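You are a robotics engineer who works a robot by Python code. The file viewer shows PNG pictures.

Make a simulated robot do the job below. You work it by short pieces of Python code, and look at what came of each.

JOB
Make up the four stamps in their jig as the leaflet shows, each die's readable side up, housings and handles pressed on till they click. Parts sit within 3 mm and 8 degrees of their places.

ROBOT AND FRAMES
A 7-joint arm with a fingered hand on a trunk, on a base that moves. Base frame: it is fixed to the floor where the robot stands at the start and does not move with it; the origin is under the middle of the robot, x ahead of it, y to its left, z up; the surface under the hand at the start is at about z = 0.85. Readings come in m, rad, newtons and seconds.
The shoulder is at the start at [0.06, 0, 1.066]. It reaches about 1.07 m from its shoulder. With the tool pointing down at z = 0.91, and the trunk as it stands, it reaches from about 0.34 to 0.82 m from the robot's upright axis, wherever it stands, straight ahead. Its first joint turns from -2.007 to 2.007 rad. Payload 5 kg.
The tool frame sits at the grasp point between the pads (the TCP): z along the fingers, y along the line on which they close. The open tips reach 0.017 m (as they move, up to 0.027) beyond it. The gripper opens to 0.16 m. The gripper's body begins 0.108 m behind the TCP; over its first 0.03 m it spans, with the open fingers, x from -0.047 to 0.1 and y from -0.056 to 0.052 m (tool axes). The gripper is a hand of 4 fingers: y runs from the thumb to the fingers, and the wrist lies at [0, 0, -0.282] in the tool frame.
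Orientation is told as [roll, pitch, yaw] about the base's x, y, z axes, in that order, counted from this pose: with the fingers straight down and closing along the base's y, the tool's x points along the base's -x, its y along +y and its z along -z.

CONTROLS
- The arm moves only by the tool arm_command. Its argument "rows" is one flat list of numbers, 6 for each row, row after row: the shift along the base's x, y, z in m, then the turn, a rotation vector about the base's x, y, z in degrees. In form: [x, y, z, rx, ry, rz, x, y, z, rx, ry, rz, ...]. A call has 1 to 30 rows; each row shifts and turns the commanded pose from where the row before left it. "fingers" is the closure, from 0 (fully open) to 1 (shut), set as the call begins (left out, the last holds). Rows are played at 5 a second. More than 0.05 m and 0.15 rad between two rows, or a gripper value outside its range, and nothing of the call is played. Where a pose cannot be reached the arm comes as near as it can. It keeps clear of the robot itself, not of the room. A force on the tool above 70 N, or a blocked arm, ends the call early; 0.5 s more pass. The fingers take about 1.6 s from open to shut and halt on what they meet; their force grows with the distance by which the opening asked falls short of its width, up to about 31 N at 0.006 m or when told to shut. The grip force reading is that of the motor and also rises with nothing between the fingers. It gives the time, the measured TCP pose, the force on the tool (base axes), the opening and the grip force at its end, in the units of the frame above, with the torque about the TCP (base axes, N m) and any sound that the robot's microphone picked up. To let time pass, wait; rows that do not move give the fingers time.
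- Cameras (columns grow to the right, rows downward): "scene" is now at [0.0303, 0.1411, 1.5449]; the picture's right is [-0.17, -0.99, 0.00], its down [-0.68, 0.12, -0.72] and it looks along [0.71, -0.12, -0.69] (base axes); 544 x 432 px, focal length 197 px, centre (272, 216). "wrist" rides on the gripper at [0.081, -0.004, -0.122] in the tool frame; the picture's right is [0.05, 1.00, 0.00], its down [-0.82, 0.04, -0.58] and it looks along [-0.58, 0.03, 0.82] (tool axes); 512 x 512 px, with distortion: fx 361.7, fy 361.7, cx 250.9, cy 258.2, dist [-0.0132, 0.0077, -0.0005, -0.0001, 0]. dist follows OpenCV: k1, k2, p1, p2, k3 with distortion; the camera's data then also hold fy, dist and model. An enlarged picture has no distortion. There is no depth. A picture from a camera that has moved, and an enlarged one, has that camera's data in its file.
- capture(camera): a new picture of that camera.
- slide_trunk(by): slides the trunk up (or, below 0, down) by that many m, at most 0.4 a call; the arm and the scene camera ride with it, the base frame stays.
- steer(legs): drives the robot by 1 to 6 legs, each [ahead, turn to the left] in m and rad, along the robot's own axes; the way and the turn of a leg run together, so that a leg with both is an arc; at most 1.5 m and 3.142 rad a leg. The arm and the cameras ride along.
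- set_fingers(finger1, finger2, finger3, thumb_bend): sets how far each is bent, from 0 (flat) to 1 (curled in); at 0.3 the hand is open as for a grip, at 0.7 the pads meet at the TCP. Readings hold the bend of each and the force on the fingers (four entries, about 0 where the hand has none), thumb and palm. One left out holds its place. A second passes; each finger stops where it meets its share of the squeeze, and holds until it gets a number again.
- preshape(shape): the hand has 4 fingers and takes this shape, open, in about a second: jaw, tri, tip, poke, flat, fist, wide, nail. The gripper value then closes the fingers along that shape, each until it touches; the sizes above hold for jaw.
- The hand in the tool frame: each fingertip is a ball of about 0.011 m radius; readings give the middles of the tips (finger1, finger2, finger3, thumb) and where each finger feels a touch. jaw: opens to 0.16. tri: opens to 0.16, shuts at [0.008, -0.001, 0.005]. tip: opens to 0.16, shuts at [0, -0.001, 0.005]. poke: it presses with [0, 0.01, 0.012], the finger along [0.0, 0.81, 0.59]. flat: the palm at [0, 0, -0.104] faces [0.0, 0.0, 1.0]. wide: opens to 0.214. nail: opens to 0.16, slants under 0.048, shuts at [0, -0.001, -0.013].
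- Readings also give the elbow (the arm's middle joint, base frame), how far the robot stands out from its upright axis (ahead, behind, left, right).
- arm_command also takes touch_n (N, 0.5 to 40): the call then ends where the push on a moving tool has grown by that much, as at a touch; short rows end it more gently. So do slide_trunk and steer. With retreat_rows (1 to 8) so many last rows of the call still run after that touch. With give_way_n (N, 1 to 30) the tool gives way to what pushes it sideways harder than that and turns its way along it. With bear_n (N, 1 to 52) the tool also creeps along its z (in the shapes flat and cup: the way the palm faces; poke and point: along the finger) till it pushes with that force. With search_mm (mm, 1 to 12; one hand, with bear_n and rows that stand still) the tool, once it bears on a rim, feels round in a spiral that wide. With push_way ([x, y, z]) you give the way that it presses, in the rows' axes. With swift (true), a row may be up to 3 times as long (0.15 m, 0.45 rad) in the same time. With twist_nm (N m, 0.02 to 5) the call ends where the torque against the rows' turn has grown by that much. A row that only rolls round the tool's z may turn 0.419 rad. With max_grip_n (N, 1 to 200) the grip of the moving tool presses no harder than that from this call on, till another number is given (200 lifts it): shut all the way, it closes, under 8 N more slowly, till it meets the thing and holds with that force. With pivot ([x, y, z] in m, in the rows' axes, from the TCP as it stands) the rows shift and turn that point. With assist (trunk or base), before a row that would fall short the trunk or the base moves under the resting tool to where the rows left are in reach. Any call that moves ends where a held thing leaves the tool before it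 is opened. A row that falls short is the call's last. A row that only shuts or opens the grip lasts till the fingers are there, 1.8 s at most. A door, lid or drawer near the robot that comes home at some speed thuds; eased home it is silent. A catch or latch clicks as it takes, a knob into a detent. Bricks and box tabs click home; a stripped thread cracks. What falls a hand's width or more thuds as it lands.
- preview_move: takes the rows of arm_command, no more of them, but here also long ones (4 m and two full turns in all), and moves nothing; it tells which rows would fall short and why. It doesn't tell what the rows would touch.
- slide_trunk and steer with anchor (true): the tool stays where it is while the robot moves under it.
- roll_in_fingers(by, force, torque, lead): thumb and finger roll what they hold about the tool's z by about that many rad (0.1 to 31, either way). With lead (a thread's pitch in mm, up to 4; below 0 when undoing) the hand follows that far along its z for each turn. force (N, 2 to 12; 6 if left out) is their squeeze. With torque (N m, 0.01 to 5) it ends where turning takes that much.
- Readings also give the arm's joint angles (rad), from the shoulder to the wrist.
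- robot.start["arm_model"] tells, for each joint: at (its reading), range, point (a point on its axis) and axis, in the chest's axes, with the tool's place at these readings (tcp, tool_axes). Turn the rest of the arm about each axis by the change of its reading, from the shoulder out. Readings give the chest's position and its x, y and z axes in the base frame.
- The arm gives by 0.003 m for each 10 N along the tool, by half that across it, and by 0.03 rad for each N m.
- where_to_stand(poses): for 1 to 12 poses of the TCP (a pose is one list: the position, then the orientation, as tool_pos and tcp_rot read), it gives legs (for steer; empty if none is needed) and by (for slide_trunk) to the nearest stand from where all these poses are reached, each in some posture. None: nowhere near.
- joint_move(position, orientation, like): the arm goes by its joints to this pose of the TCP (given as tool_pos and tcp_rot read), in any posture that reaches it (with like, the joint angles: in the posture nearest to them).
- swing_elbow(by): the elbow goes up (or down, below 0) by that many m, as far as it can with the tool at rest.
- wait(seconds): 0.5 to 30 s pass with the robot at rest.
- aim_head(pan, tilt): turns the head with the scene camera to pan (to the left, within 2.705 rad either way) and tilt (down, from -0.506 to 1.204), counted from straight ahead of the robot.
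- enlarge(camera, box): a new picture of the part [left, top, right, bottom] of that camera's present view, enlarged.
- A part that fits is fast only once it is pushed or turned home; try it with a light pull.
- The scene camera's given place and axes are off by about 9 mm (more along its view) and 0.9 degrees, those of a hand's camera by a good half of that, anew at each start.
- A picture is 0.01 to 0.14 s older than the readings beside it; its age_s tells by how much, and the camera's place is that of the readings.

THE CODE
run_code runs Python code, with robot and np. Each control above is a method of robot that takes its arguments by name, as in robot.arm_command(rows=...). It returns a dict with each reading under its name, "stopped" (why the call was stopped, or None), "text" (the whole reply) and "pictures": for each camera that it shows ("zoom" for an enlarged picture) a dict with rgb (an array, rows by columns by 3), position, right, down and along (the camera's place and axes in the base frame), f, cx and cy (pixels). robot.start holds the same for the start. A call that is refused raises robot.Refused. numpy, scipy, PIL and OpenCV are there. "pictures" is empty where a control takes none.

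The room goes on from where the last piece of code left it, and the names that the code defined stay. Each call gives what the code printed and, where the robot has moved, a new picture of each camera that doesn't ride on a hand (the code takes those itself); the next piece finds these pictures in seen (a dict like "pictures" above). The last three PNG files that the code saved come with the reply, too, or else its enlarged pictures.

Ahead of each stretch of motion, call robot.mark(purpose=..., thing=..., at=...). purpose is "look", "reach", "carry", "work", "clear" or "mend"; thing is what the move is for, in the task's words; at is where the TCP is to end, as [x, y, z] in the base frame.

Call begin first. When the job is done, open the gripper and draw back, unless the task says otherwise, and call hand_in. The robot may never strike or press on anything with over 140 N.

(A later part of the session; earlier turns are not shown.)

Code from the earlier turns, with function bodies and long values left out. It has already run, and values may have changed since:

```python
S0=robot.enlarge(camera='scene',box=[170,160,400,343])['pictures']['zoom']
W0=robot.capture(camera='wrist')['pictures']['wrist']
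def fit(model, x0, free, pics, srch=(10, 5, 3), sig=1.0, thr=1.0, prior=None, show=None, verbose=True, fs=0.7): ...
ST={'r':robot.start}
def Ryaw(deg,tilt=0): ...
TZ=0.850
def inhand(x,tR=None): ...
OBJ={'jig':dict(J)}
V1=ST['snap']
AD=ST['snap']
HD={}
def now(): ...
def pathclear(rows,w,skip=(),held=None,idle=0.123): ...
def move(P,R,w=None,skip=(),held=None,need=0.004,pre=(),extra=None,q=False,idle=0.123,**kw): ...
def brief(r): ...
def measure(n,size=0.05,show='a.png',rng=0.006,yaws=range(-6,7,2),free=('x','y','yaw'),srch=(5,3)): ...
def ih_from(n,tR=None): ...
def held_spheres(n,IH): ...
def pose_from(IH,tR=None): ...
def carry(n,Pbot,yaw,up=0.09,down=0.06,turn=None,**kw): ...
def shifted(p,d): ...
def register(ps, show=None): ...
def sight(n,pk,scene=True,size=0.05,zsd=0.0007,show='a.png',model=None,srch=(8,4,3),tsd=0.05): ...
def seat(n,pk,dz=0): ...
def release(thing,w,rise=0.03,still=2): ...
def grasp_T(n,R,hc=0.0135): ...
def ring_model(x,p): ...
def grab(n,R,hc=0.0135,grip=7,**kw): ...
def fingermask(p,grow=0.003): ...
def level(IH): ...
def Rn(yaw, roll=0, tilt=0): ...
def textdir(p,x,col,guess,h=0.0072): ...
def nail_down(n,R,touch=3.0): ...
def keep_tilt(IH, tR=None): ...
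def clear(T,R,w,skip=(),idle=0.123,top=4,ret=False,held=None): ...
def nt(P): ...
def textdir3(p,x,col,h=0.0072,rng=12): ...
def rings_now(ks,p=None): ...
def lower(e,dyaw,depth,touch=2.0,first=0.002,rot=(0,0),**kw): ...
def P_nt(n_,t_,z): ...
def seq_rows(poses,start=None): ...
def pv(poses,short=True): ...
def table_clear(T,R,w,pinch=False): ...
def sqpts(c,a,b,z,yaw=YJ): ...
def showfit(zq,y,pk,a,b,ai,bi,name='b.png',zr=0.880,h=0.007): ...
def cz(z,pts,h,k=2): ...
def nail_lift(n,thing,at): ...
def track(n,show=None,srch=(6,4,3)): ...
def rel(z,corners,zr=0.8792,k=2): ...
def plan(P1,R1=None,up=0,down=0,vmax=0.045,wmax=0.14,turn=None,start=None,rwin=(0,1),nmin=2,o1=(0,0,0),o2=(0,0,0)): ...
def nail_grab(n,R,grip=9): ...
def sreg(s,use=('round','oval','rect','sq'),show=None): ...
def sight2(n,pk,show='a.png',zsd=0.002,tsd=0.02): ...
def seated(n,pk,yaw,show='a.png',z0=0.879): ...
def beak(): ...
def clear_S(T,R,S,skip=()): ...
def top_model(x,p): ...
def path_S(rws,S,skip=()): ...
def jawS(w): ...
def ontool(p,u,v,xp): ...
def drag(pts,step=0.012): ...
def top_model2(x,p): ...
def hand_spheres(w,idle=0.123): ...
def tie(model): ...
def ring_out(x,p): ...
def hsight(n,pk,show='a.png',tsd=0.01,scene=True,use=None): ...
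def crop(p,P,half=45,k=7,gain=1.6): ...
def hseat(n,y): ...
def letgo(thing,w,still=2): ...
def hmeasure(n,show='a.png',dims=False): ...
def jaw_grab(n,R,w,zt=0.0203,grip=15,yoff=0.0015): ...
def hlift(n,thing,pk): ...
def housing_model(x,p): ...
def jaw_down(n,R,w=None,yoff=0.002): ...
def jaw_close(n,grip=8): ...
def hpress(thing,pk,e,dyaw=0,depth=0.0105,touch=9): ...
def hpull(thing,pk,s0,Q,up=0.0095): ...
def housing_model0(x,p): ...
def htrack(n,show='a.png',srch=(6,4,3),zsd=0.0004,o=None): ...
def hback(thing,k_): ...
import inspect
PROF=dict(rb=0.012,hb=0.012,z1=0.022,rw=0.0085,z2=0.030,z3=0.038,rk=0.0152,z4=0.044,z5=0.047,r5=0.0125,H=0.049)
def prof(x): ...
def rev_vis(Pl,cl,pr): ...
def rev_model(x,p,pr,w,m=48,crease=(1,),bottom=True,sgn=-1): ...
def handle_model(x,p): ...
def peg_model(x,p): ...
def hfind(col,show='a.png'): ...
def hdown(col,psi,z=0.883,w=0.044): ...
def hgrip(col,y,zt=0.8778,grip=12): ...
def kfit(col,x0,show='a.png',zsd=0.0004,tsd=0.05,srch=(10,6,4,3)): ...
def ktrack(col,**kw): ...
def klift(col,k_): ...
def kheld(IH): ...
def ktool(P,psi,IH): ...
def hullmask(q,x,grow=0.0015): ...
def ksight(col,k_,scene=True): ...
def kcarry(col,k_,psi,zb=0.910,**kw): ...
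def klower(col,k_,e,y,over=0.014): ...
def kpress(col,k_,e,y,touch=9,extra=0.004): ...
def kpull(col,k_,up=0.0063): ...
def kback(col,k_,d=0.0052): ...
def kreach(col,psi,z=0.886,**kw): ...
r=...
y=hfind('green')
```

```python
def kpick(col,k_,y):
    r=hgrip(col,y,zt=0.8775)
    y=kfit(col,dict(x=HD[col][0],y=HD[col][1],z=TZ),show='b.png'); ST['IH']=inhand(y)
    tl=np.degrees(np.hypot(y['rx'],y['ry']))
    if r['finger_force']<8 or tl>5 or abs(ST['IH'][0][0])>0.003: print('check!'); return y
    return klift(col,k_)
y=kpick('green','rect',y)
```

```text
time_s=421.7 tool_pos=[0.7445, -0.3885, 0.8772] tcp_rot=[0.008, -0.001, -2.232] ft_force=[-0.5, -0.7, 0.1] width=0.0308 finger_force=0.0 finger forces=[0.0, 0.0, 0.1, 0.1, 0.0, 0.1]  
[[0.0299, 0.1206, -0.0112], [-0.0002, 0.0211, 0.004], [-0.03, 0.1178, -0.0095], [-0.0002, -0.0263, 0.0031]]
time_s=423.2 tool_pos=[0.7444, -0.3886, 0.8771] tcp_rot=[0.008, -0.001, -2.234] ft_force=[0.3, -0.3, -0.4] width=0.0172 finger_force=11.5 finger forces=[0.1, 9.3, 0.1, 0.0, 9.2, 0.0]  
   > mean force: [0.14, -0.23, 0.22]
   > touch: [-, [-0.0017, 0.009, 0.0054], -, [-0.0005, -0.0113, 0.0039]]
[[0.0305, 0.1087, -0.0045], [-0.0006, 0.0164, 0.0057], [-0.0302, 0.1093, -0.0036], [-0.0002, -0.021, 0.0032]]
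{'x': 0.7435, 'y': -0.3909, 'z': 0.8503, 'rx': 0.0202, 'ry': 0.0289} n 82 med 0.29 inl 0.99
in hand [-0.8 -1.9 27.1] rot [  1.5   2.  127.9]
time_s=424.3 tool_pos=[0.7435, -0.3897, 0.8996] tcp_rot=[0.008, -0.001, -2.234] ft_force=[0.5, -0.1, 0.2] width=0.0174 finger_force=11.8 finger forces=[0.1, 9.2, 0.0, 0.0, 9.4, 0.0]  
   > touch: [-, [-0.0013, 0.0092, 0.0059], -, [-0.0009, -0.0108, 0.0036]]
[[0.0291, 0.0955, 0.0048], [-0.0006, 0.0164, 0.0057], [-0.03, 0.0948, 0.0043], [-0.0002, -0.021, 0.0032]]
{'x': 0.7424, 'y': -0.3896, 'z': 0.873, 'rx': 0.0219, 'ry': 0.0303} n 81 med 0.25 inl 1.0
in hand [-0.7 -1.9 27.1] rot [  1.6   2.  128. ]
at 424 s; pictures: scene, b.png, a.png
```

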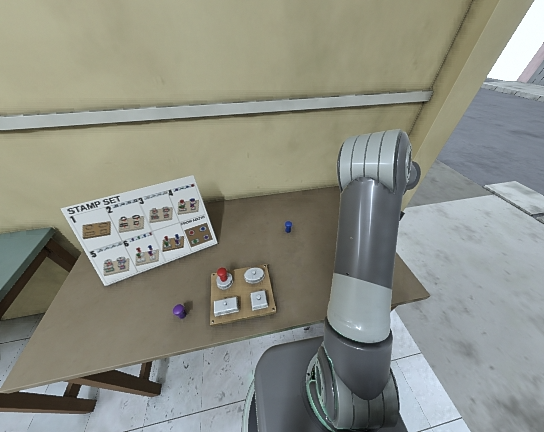

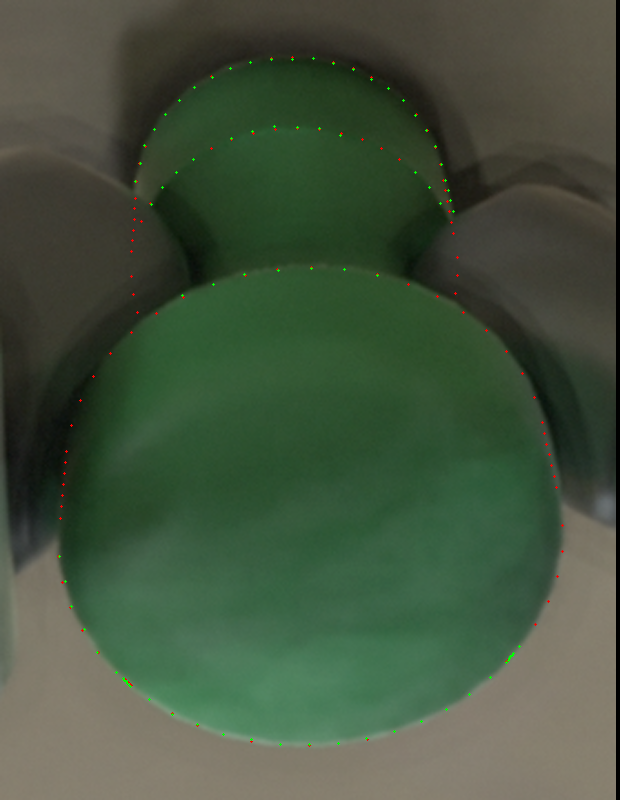

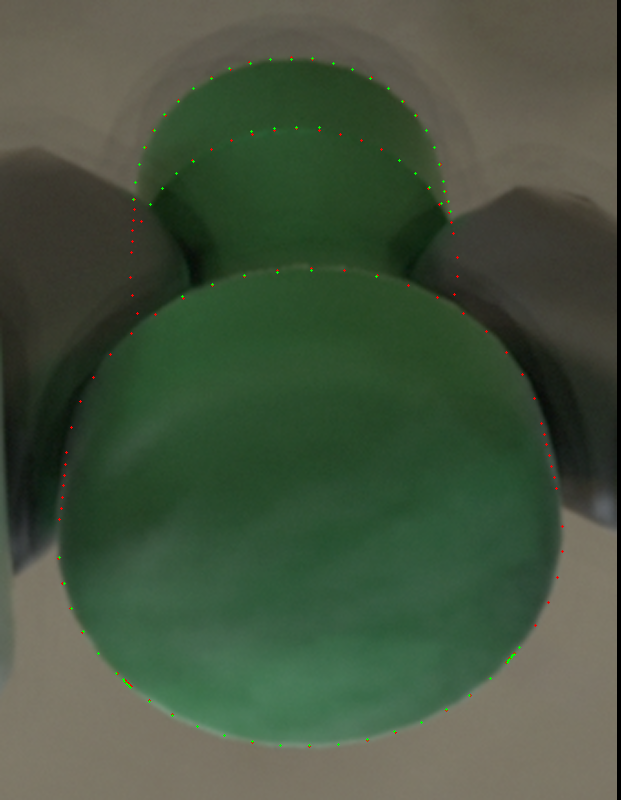

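```python
T,R=ktool([OBJ['h_rect']['x'],OBJ['h_rect']['y'],0.8905],-159,ST['IH']); clear(T,R,0.017,skip=['green','h_rect'])
r=kcarry('green','rect',-159,up=0.06,down=0.05,vmax=0.04,rwin=(0.05,0.8))
e,y=ksight('green','rect')
```

```text
clear: pad_rect 13, h_sq 17, ring_rect 20, pad_sq 21
[0.35811009 0.12438383 0.9371305 ] [   2.53074764   -0.06533083 -159.00144306]
19 rows, path clear: h_rect 10, pad_rect 23, ring_rect 30
time_s=428.5 tool_pos=[0.3591, 0.1255, 0.9367] tcp_rot=[0.044, 0.002, -2.773] ft_force=[0.1, -0.3, 0.4] width=0.0173 finger_force=11.7 finger forces=[0.0, 9.3, 0.0, 0.0, 9.4, 0.0]  
   > touch: [-, [0.0006, 0.0078, 0.0057], -, [-0.0016, -0.0103, 0.0053]]
{'x': 0.3572, 'y': 0.1242} n 116 med 0.72 inl 0.74
shift mm [-0.1  0.5  0. ]
{'x': 0.3575, 'y': 0.1249} n 96 med 0.28 inl 0.93
shift mm [-0.3 -0.1  0. ]
{'x': 0.3574, 'y': 0.1266, 'z': 0.9103, 'rx': -0.0003, 'ry': -0.0026} n 81 med 0.27 inl 0.99
wrist e mm [-0.22 -1.87] bottom over housing 19.4 tilt [-0.  -0.1]
{'x': 0.3571, 'y': 0.1265, 'z': 0.9098, 'rx': 0.0027, 'ry': -0.0071} n 129 med 0.48 inl 0.95
stereo e mm [ 0.07 -1.74] bottom over housing 18.9 tilt [ 0.2 -0.4]
at 429 s; pictures: scene, b.png, a.png
```

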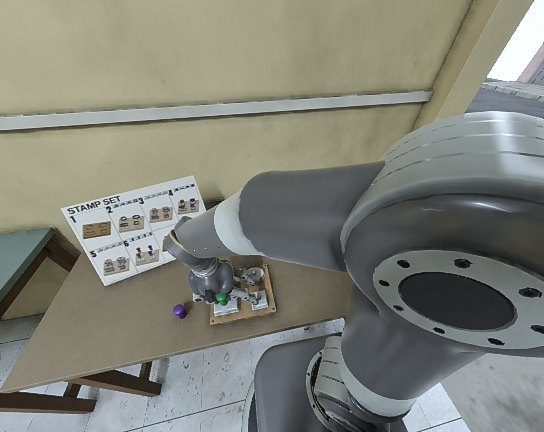

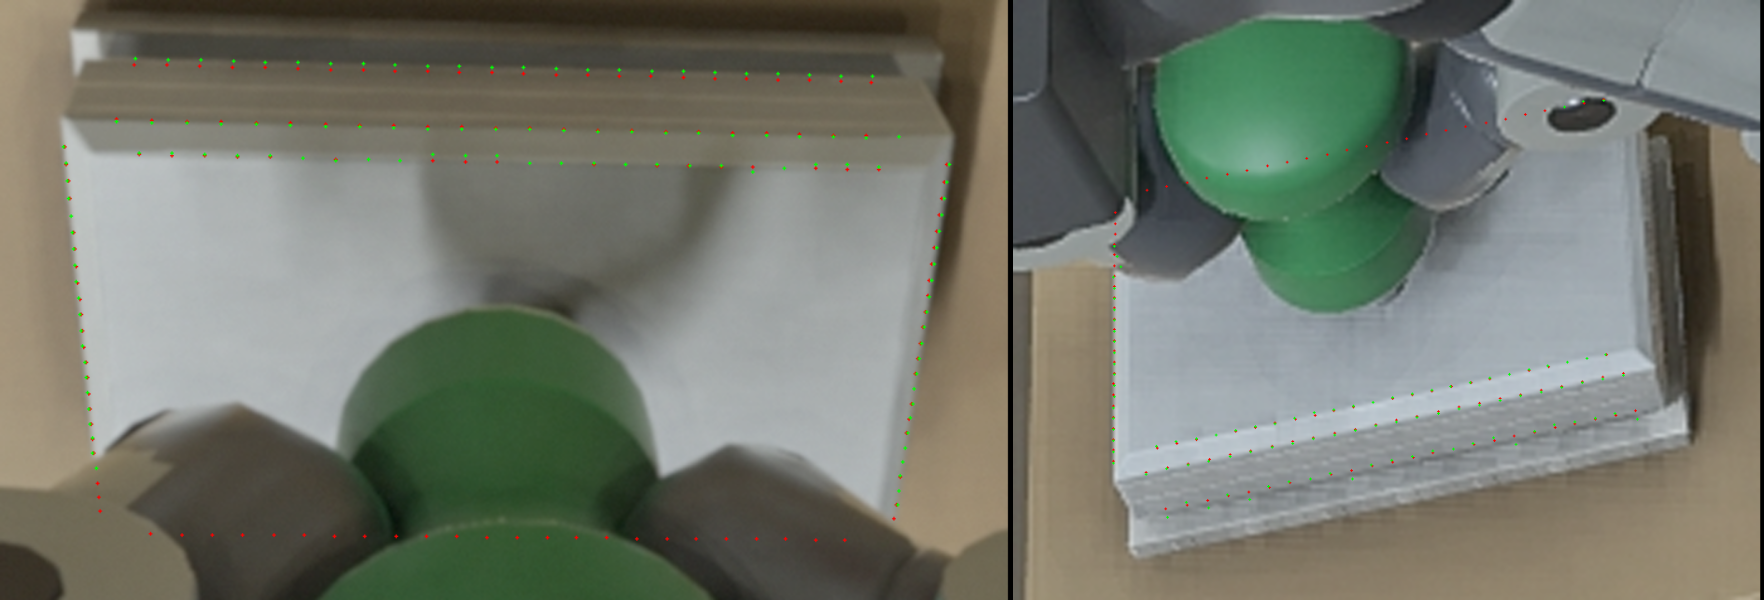

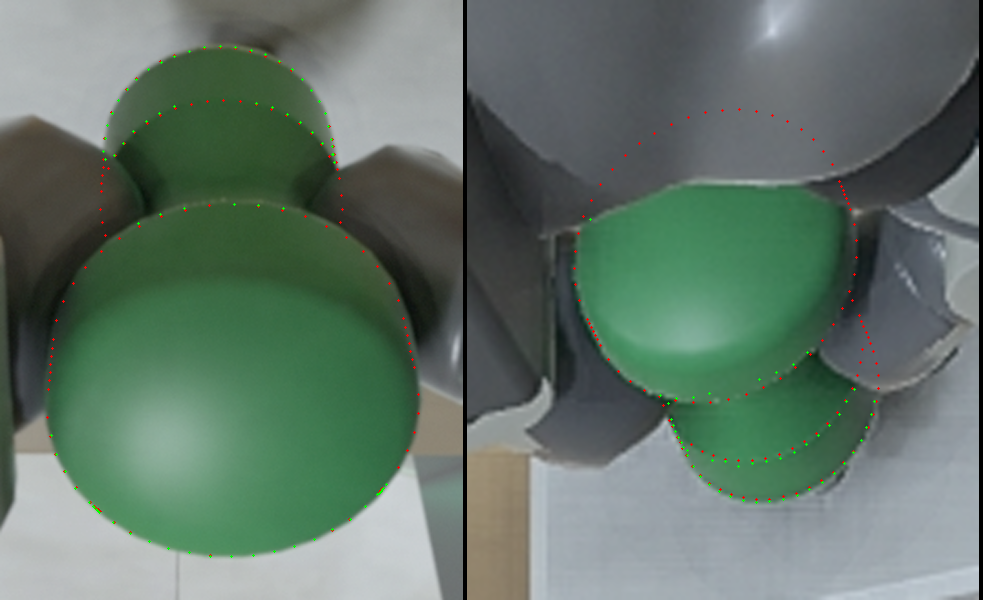

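```python
e,y=klower('green','rect',e,y)
```

```text
in hand [-1.  -2.1 28.2] rot [  2.5   0.6 158.9]
time_s=429.5 tool_pos=[0.36, 0.1246, 0.9323] tcp_rot=[0.042, 0.002, -2.774] ft_force=[0.4, -0.2, -0.1] width=0.0173 finger_force=11.8 finger forces=[0.0, 9.4, 0.0, 0.1, 9.5, 0.0]  
   > touch: [-, [0.0003, 0.0078, 0.0059], -, [0.0001, -0.0103, 0.005]]
{'x': 0.3581, 'y': 0.1241} n 114 med 0.49 inl 0.73
shift mm [-0.9  0.6  0. ]
{'x': 0.3575, 'y': 0.1249} n 93 med 0.29 inl 0.99
shift mm [-0.3 -0.1  0. ]
{'x': 0.3577, 'y': 0.124, 'z': 0.9047, 'rx': 0.005, 'ry': -0.0065} n 85 med 0.2 inl 0.98
wrist e mm [-0.54  0.73] bottom over housing 13.8 tilt [ 0.3 -0.4]
{'x': 0.3576, 'y': 0.124, 'z': 0.9046, 'rx': 0.0055, 'ry': -0.0075} n 131 med 0.31 inl 0.94
stereo e mm [-0.44  0.78] bottom over housing 13.7 tilt [ 0.3 -0.4]
at 430 s; pictures: scene, b.png, a.png
```

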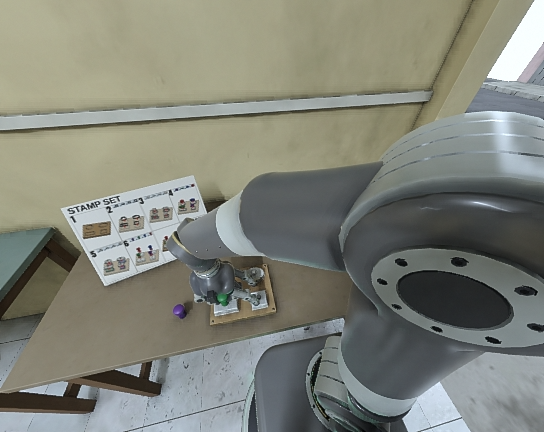

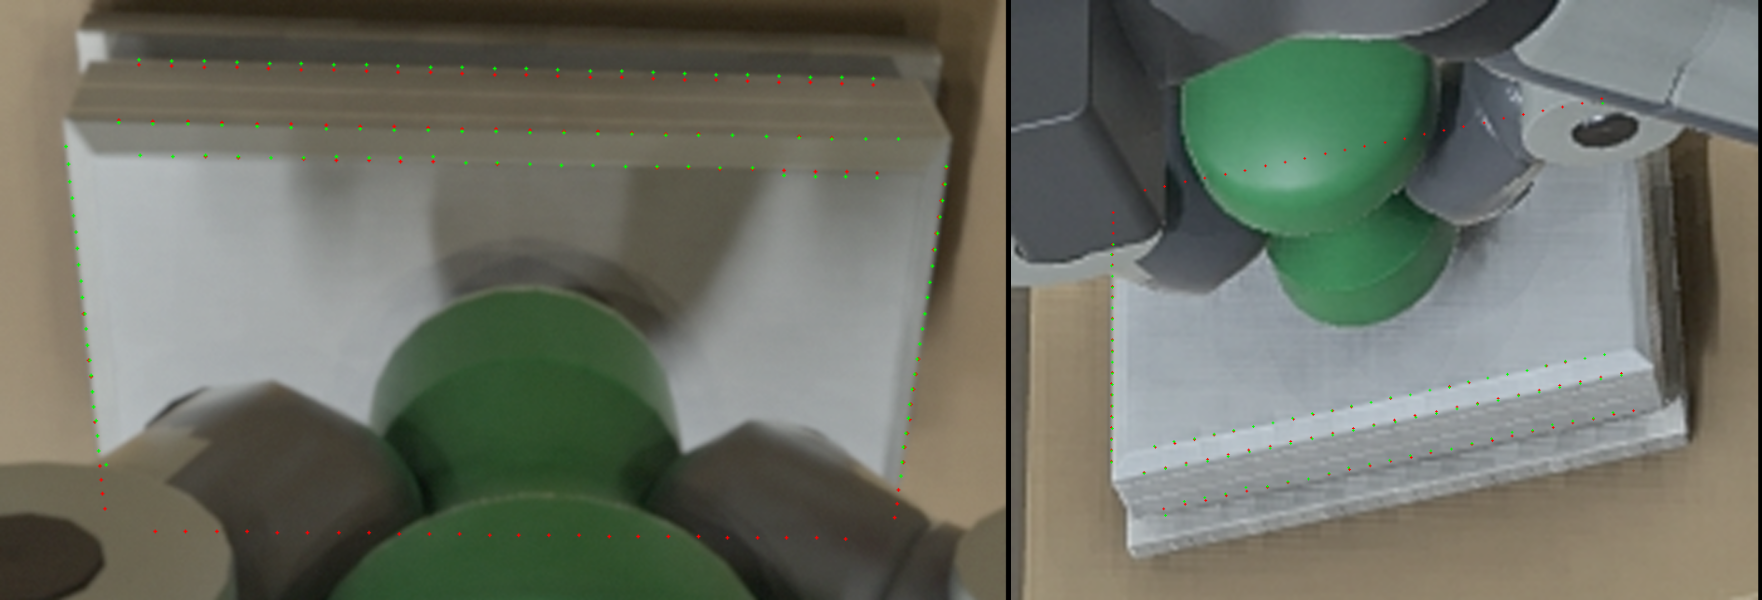

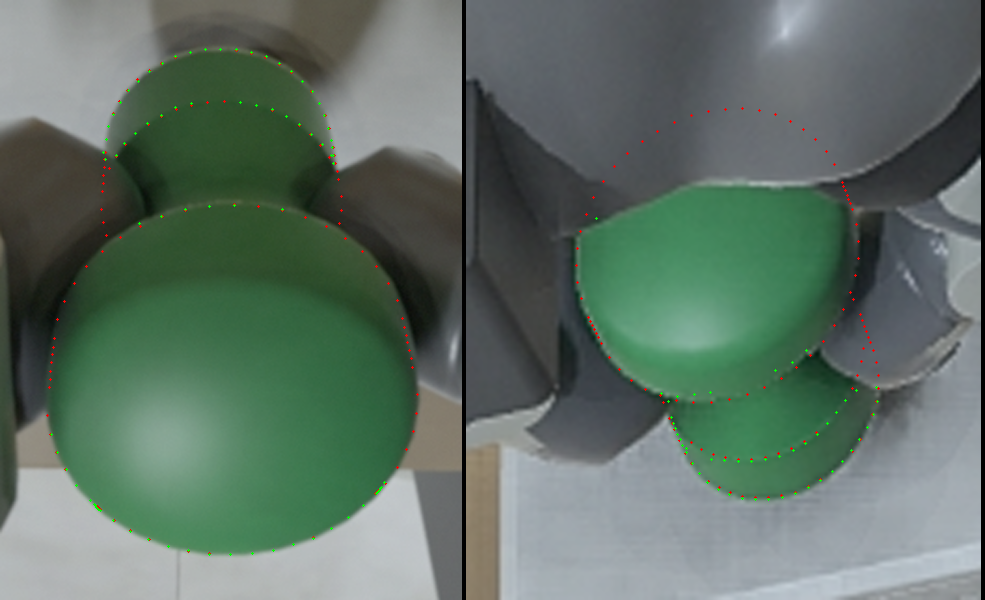

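```python
r=kpress('green','rect',e*0.8,y)
e,y=ksight('green','rect')
```

```text
in hand [-0.8 -2.  27.9] rot [  2.4   0.6 158.8]
time_s=431.8 tool_pos=[0.3588, 0.1253, 0.9173] tcp_rot=[0.042, 0.004, -2.774] ft_force=[-0.6, -1.4, 9.2] width=0.0176 finger_force=11.4 finger forces=[0.0, 12.7, 0.0, 0.0, 11.4, 0.0]  
   > touch: [-, [-0.0004, 0.0095, 0.0078], -, [-0.0008, -0.0107, 0.006]]
   > heard: snap
[[0.0291, 0.0955, 0.0048], [-0.0006, 0.0164, 0.0057], [-0.03, 0.0948, 0.0043], [0.0012, -0.0198, 0.0033]]
{'x': 0.3587, 'y': 0.126} n 75 med 0.4 inl 0.77
shift mm [-1.5 -1.2  0. ]
{'x': 0.3575, 'y': 0.1248} n 88 med 0.17 inl 1.0
shift mm [-0.3 -0.   0. ]
{'x': 0.3559, 'y': 0.1242, 'z': 0.8911, 'rx': -0.0033, 'ry': 0.0025} n 78 med 0.45 inl 0.97
wrist e mm [1.32 0.56] bottom over housing 0.2 tilt [-0.2  0.1]
{'x': 0.3563, 'y': 0.1244, 'z': 0.8927, 'rx': -0.0158, 'ry': 0.0287} n 123 med 0.43 inl 0.87
stereo e mm [0.86 0.33] bottom over housing 1.8 tilt [-0.9  1.6]
at 432 s; pictures: scene, b.png, a.png
```

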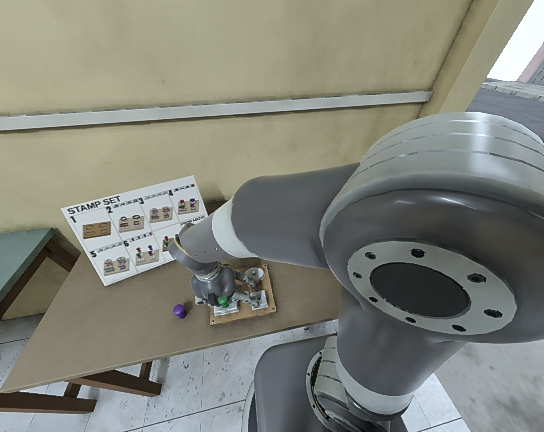

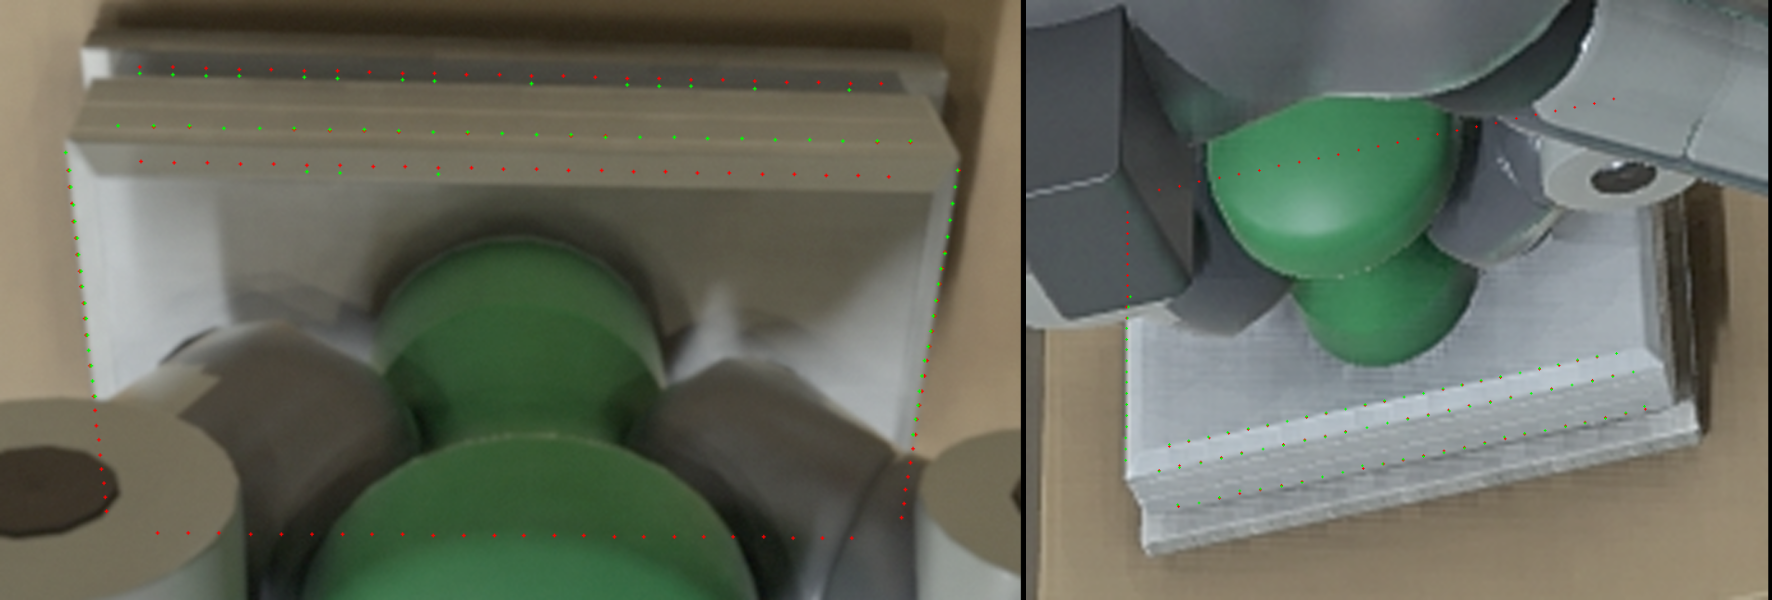

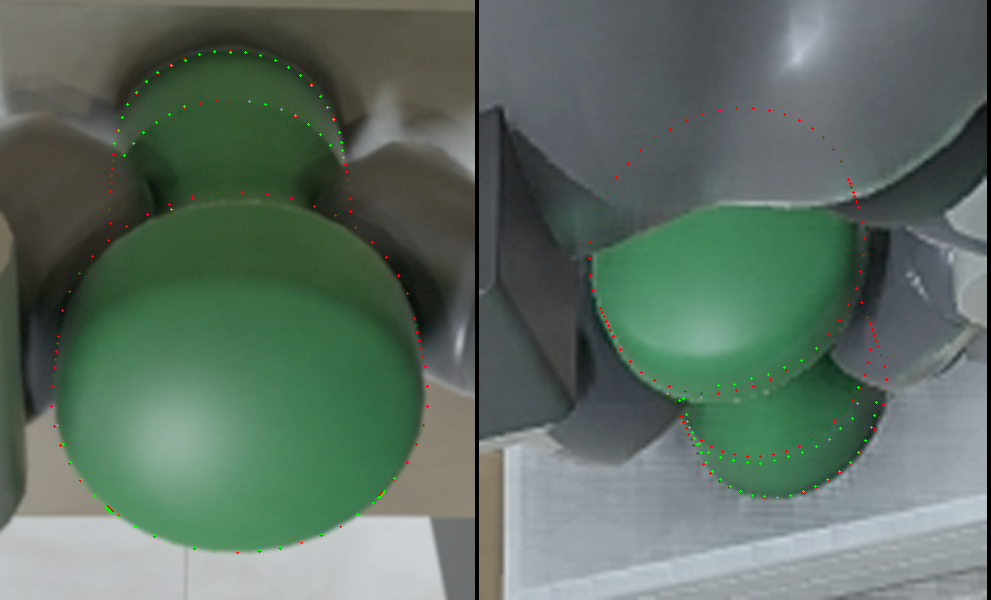

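```python
src=inspect.getsource(kpull).replace("    e,y=ksight(col,k_); return e,y","    return r"); exec(src)
r=kpull('green','rect',up=0.0068)
```

```text
time_s=432.8 tool_pos=[0.3585, 0.1245, 0.9208] tcp_rot=[0.042, 0.004, -2.774] ft_force=[0.0, 0.2, -0.9] width=0.0173 finger_force=12.6 finger forces=[0.0, 10.1, 0.0, 0.0, 9.7, 0.1]  
   > touch: [-, [0.0003, 0.0082, 0.006], -, [-0.0006, -0.0109, 0.0057]]
at 433 s; pictures: scene, c.png
```

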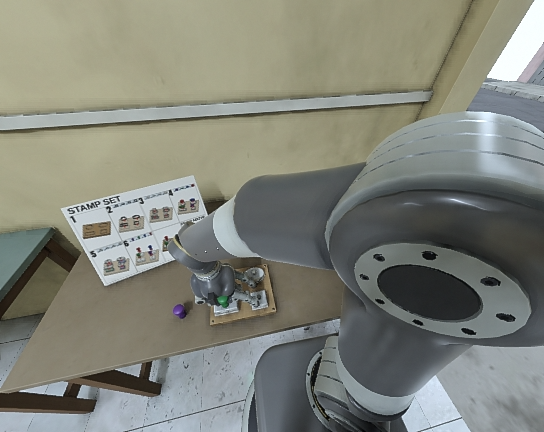

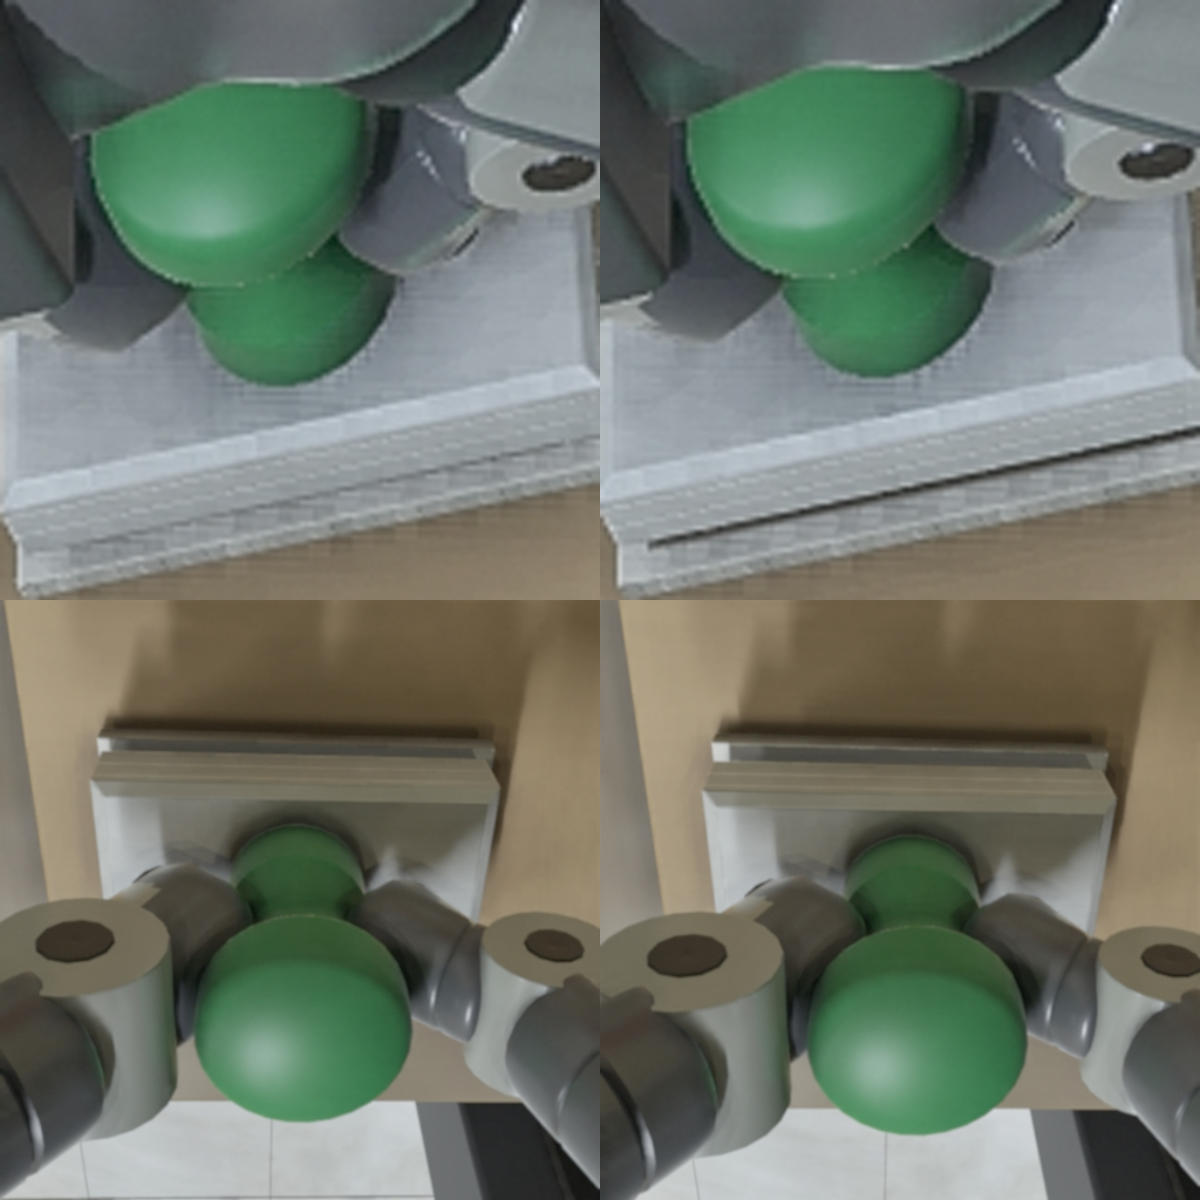

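```python
e,y=kback('green','rect',d=0.0057)
```

```text
time_s=434.1 tool_pos=[0.3592, 0.1258, 0.9192] tcp_rot=[0.042, 0.002, -2.774] ft_force=[0.0, -0.4, 1.4] width=0.0173 finger_force=11.6 finger forces=[0.1, 10.6, 0.0, 0.1, 10.0, 0.1] STOP: stopped in row 3: the force on the tool changed by as much as was aske
   > touch: [-, [-0.0003, 0.0083, 0.0067], -, [-0.0005, -0.0107, 0.0046]]
{'x': 0.3595, 'y': 0.1246} n 74 med 0.28 inl 0.78
shift mm [-2.3  0.1  0. ]
{'x': 0.3576, 'y': 0.1249} n 88 med 0.16 inl 1.0
shift mm [-0.4 -0.1  0. ]
{'x': 0.356, 'y': 0.1242, 'z': 0.8914, 'rx': -0.006, 'ry': 0.0048} n 76 med 0.39 inl 0.99
wrist e mm [1.23 0.55] bottom over housing 0.5 tilt [-0.3  0.3]
{'x': 0.3563, 'y': 0.1244, 'z': 0.8925, 'rx': -0.0135, 'ry': 0.0209} n 126 med 0.48 inl 0.87
stereo e mm [0.89 0.37] bottom over housing 1.6 tilt [-0.8  1.2]
at 434 s; pictures: scene, b.png, a.png
```

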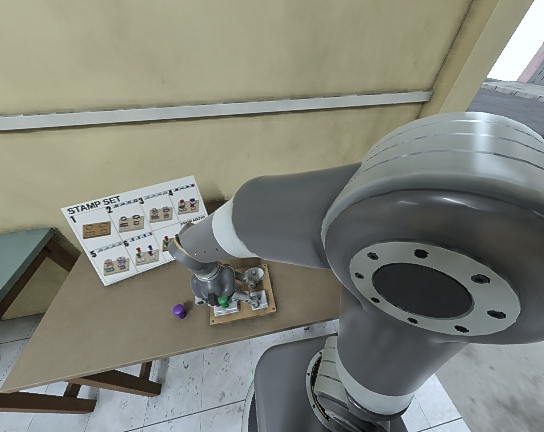

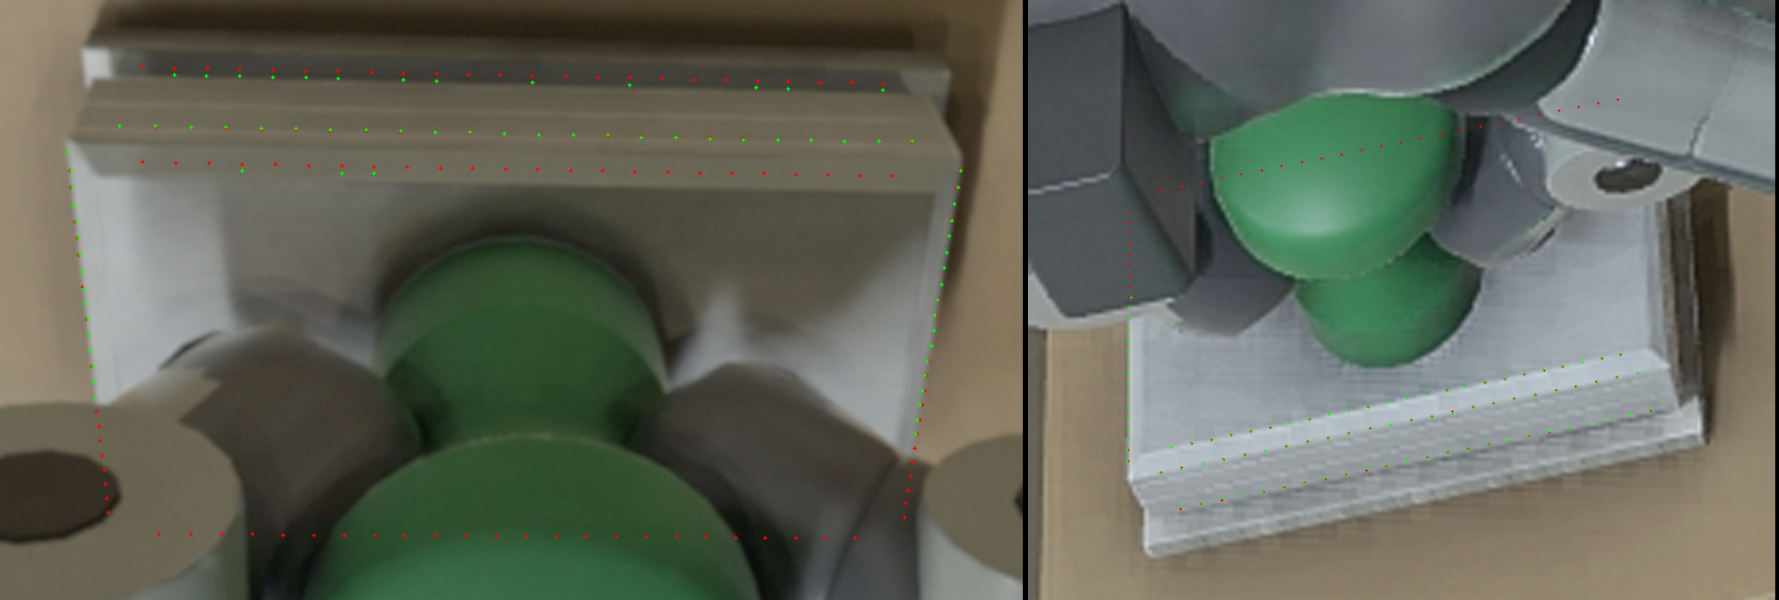

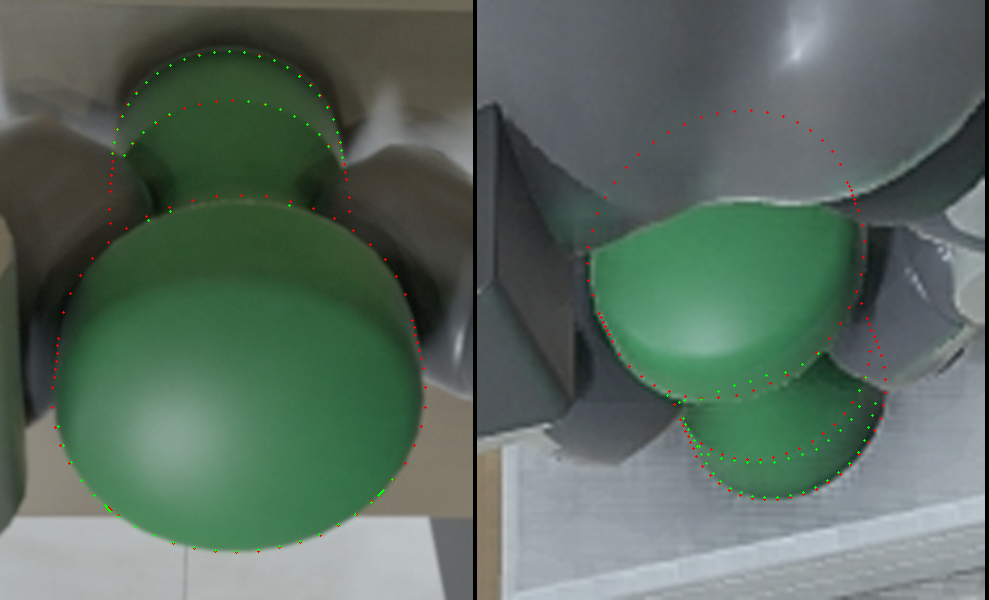

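```python
HD['green']=np.array([OBJ['h_rect']['x'],OBJ['h_rect']['y'],0.9405])
letgo('green handle',0.056)
r=kreach('blue',-147,pre=[0,0,0.01,0,0,0, 0,0,0.022,0,0,0],up=0.07,down=0.16,o2=(0.018,-0.008,0),rwin=(0.15,0.8),vmax=0.042)
y=hfind('blue'); print(r['fingertips']); ih=inhand(dict(y,yaw=0))
```

```text
time_s=436.0 tool_pos=[0.3592, 0.1259, 0.9188] tcp_rot=[0.042, 0.002, -2.774] ft_force=[0.1, 0.3, -1.1] width=0.0562 finger_force=0.0 finger forces=[0.0, 0.0, 0.0, 0.1, 0.0, 0.2]  
   > mean force: [0.0, -0.13, 0.51]
16 rows, path clear: handle blue 10, handle green 11, h_rect 15
time_s=439.7 tool_pos=[0.7413, -0.0381, 0.8846] tcp_rot=[-0.004, -0.001, -2.57] ft_force=[0.8, 0.7, -0.1] width=0.0562 finger_force=0.0 finger forces=[0.1, 0.0, 0.0, 0.0, 0.1, 0.1]  
{'x': 0.7434, 'y': -0.0365, 'z': 0.8501} n 118 med 0.38 inl 0.95
moved mm [ 2.7 -1.3] read-cam [-1.6  1.2 -1.2]
[[0.03, 0.1233, -0.0127], [-0.0003, 0.038, 0.0061], [-0.0293, 0.1219, -0.0127], [0.0003, -0.0416, 0.0039]]
in hand [ 1.9 -2.  35.7] rot [ -0.1  -0.1 147.2]
at 440 s; pictures: scene, a.png
```

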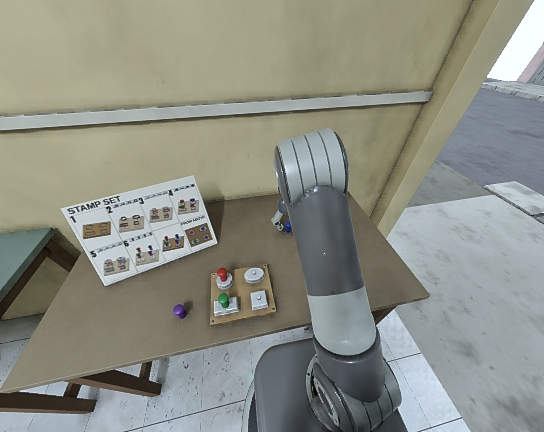

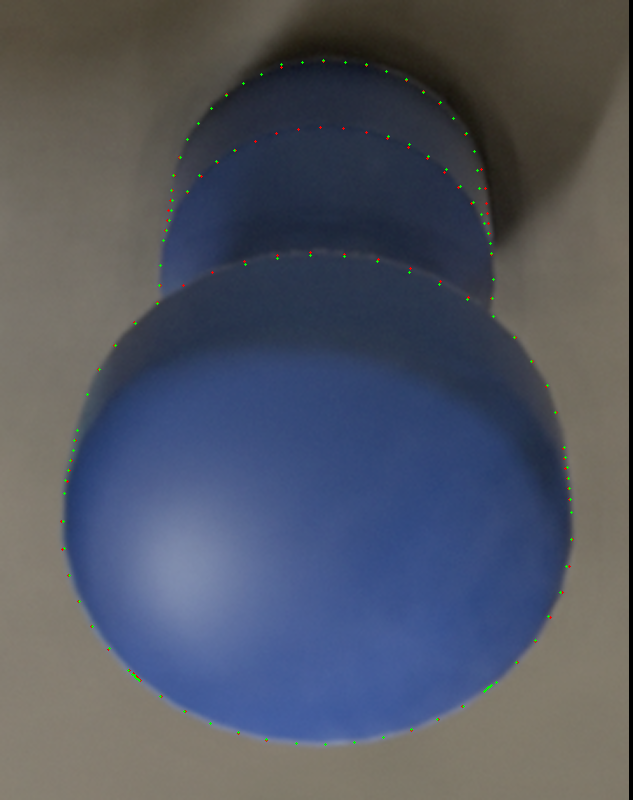

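```python
y=kpick('blue','oval',y)
```

```text
time_s=440.7 tool_pos=[0.7419, -0.0342, 0.8782] tcp_rot=[-0.002, 0.001, -2.568] ft_force=[-0.4, 0.1, -0.3] width=0.0323 finger_force=0.1 finger forces=[0.0, 0.1, 0.0, 0.1, 0.0, 0.0]  
[[0.0301, 0.1195, -0.0089], [-0.0002, 0.0211, 0.0031], [-0.0298, 0.1194, -0.0099], [0.0, -0.0257, 0.0028]]
time_s=442.6 tool_pos=[0.742, -0.0342, 0.8782] tcp_rot=[-0.002, 0.001, -2.57] ft_force=[0.7, 0.2, 0.1] width=0.0162 finger_force=12.1 finger forces=[0.0, 9.5, 0.0, 0.1, 9.7, 0.0]  
   > mean force: [-0.1, -0.04, 0.04]
   > touch: [-, [0.0, 0.0076, 0.0069], -, [-0.0002, -0.0111, 0.0047]]
[[0.0301, 0.1003, 0.0028], [0.0006, 0.0163, 0.0062], [-0.03, 0.0992, 0.0031], [0.0002, -0.0204, 0.0025]]
{'x': 0.7406, 'y': -0.0347, 'z': 0.851, 'rx': 0.039, 'ry': 0.0253} n 80 med 0.35 inl 0.91
in hand [ 0.3 -2.1 27.4] rot [  2.2   1.5 147.2]
time_s=443.7 tool_pos=[0.7426, -0.0356, 0.9018] tcp_rot=[-0.002, 0.004, -2.57] ft_force=[0.3, 0.5, -0.1] width=0.0162 finger_force=12.1 finger forces=[0.0, 9.5, 0.1, 0.0, 9.7, 0.0]  
   > touch: [-, [-0.0006, 0.008, 0.0069], -, [0.0, -0.0118, 0.0047]]
[[0.0296, 0.0953, 0.0054], [0.0006, 0.0163, 0.0062], [-0.0301, 0.0988, 0.0037], [0.0002, -0.0204, 0.0025]]
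{'x': 0.7423, 'y': -0.034, 'z': 0.8747, 'rx': 0.0414, 'ry': 0.0235} n 82 med 0.21 inl 0.99
in hand [ 0.4 -2.  27.4] rot [  2.1   1.4 147.2]
at 444 s; pictures: scene, b.png, a.png
```

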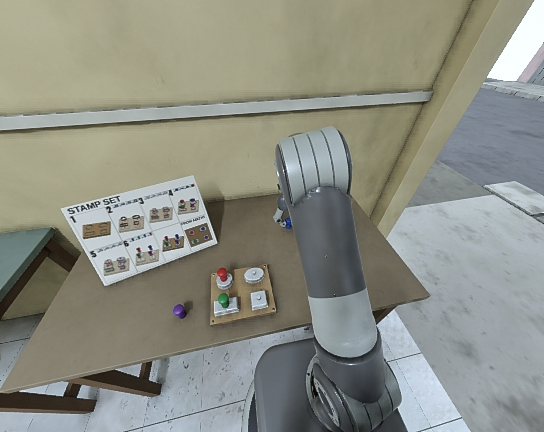

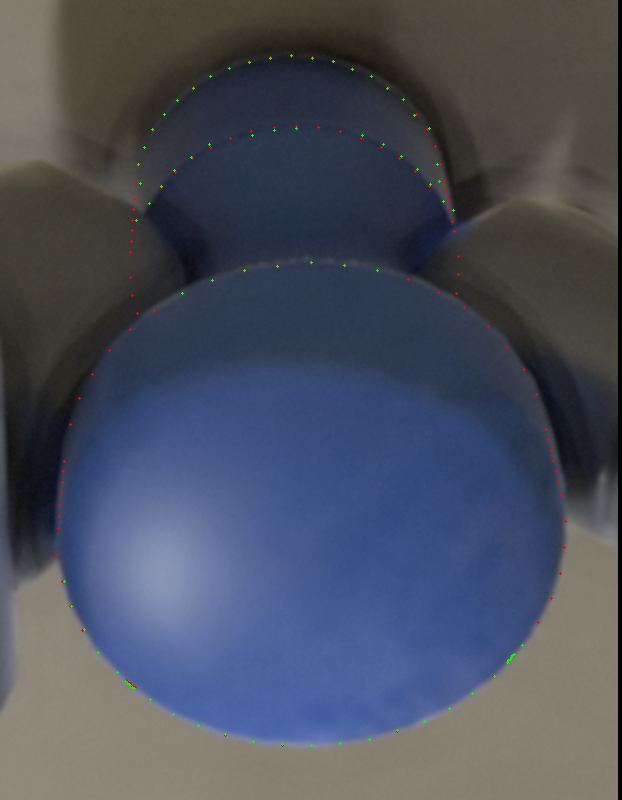

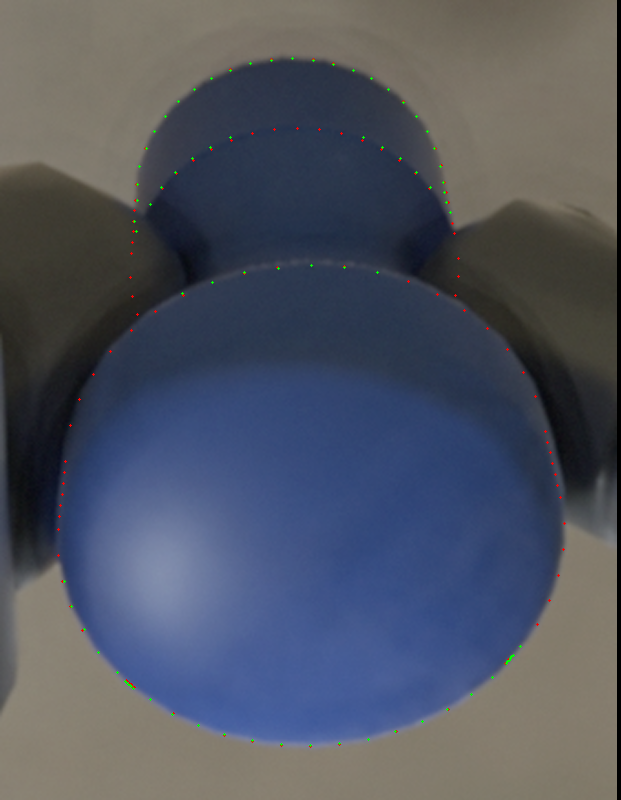

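```python
T,R=ktool([OBJ['h_oval']['x'],OBJ['h_oval']['y'],0.8905],-138,ST['IH']); clear(T,R,0.05,skip=['blue','h_oval','pad_oval','ring_oval','die_oval'])
r=kcarry('blue','oval',-138,up=0.045,down=0.04,vmax=0.038,rwin=(0.05,0.8))
e,y=ksight('blue','oval')
```

```text
clear: handle red 32, jig 33, h_round 39, pad_round 47
[0.47954917 0.05901623 0.93743247] [   2.54856505    0.01129952 -137.99974865]
10 rows, path clear: h_oval 10, pad_oval 23, ring_oval 30
time_s=446.1 tool_pos=[0.4774, 0.0608, 0.9365] tcp_rot=[0.048, -0.006, -2.415] ft_force=[-0.4, 0.4, -1.0] width=0.0163 finger_force=12.2 finger forces=[0.0, 9.5, 0.0, 0.1, 9.7, 0.0]  
   > touch: [-, [0.0002, 0.0076, 0.0068], -, [-0.0003, -0.0109, 0.0059]]
{'x': 0.4809, 'y': 0.059} n 94 med 0.87 inl 0.72
shift mm [-1.6  0.9  0. ]
{'x': 0.4797, 'y': 0.0601} n 124 med 0.29 inl 0.98
shift mm [-0.4 -0.2  0. ]
{'x': 0.4766, 'y': 0.0608, 'z': 0.9097, 'rx': -0.006, 'ry': 0.0045} n 80 med 0.35 inl 0.92
wrist e mm [ 2.69 -0.95] bottom over housing 18.8 tilt [-0.3  0.3]
{'x': 0.4764, 'y': 0.0606, 'z': 0.9091, 'rx': -0.0022, 'ry': 0.0006} n 160 med 0.42 inl 0.92
stereo e mm [ 2.9  -0.75] bottom over housing 18.2 tilt [-0.1  0. ]
at 446 s; pictures: scene, b.png, a.png
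```

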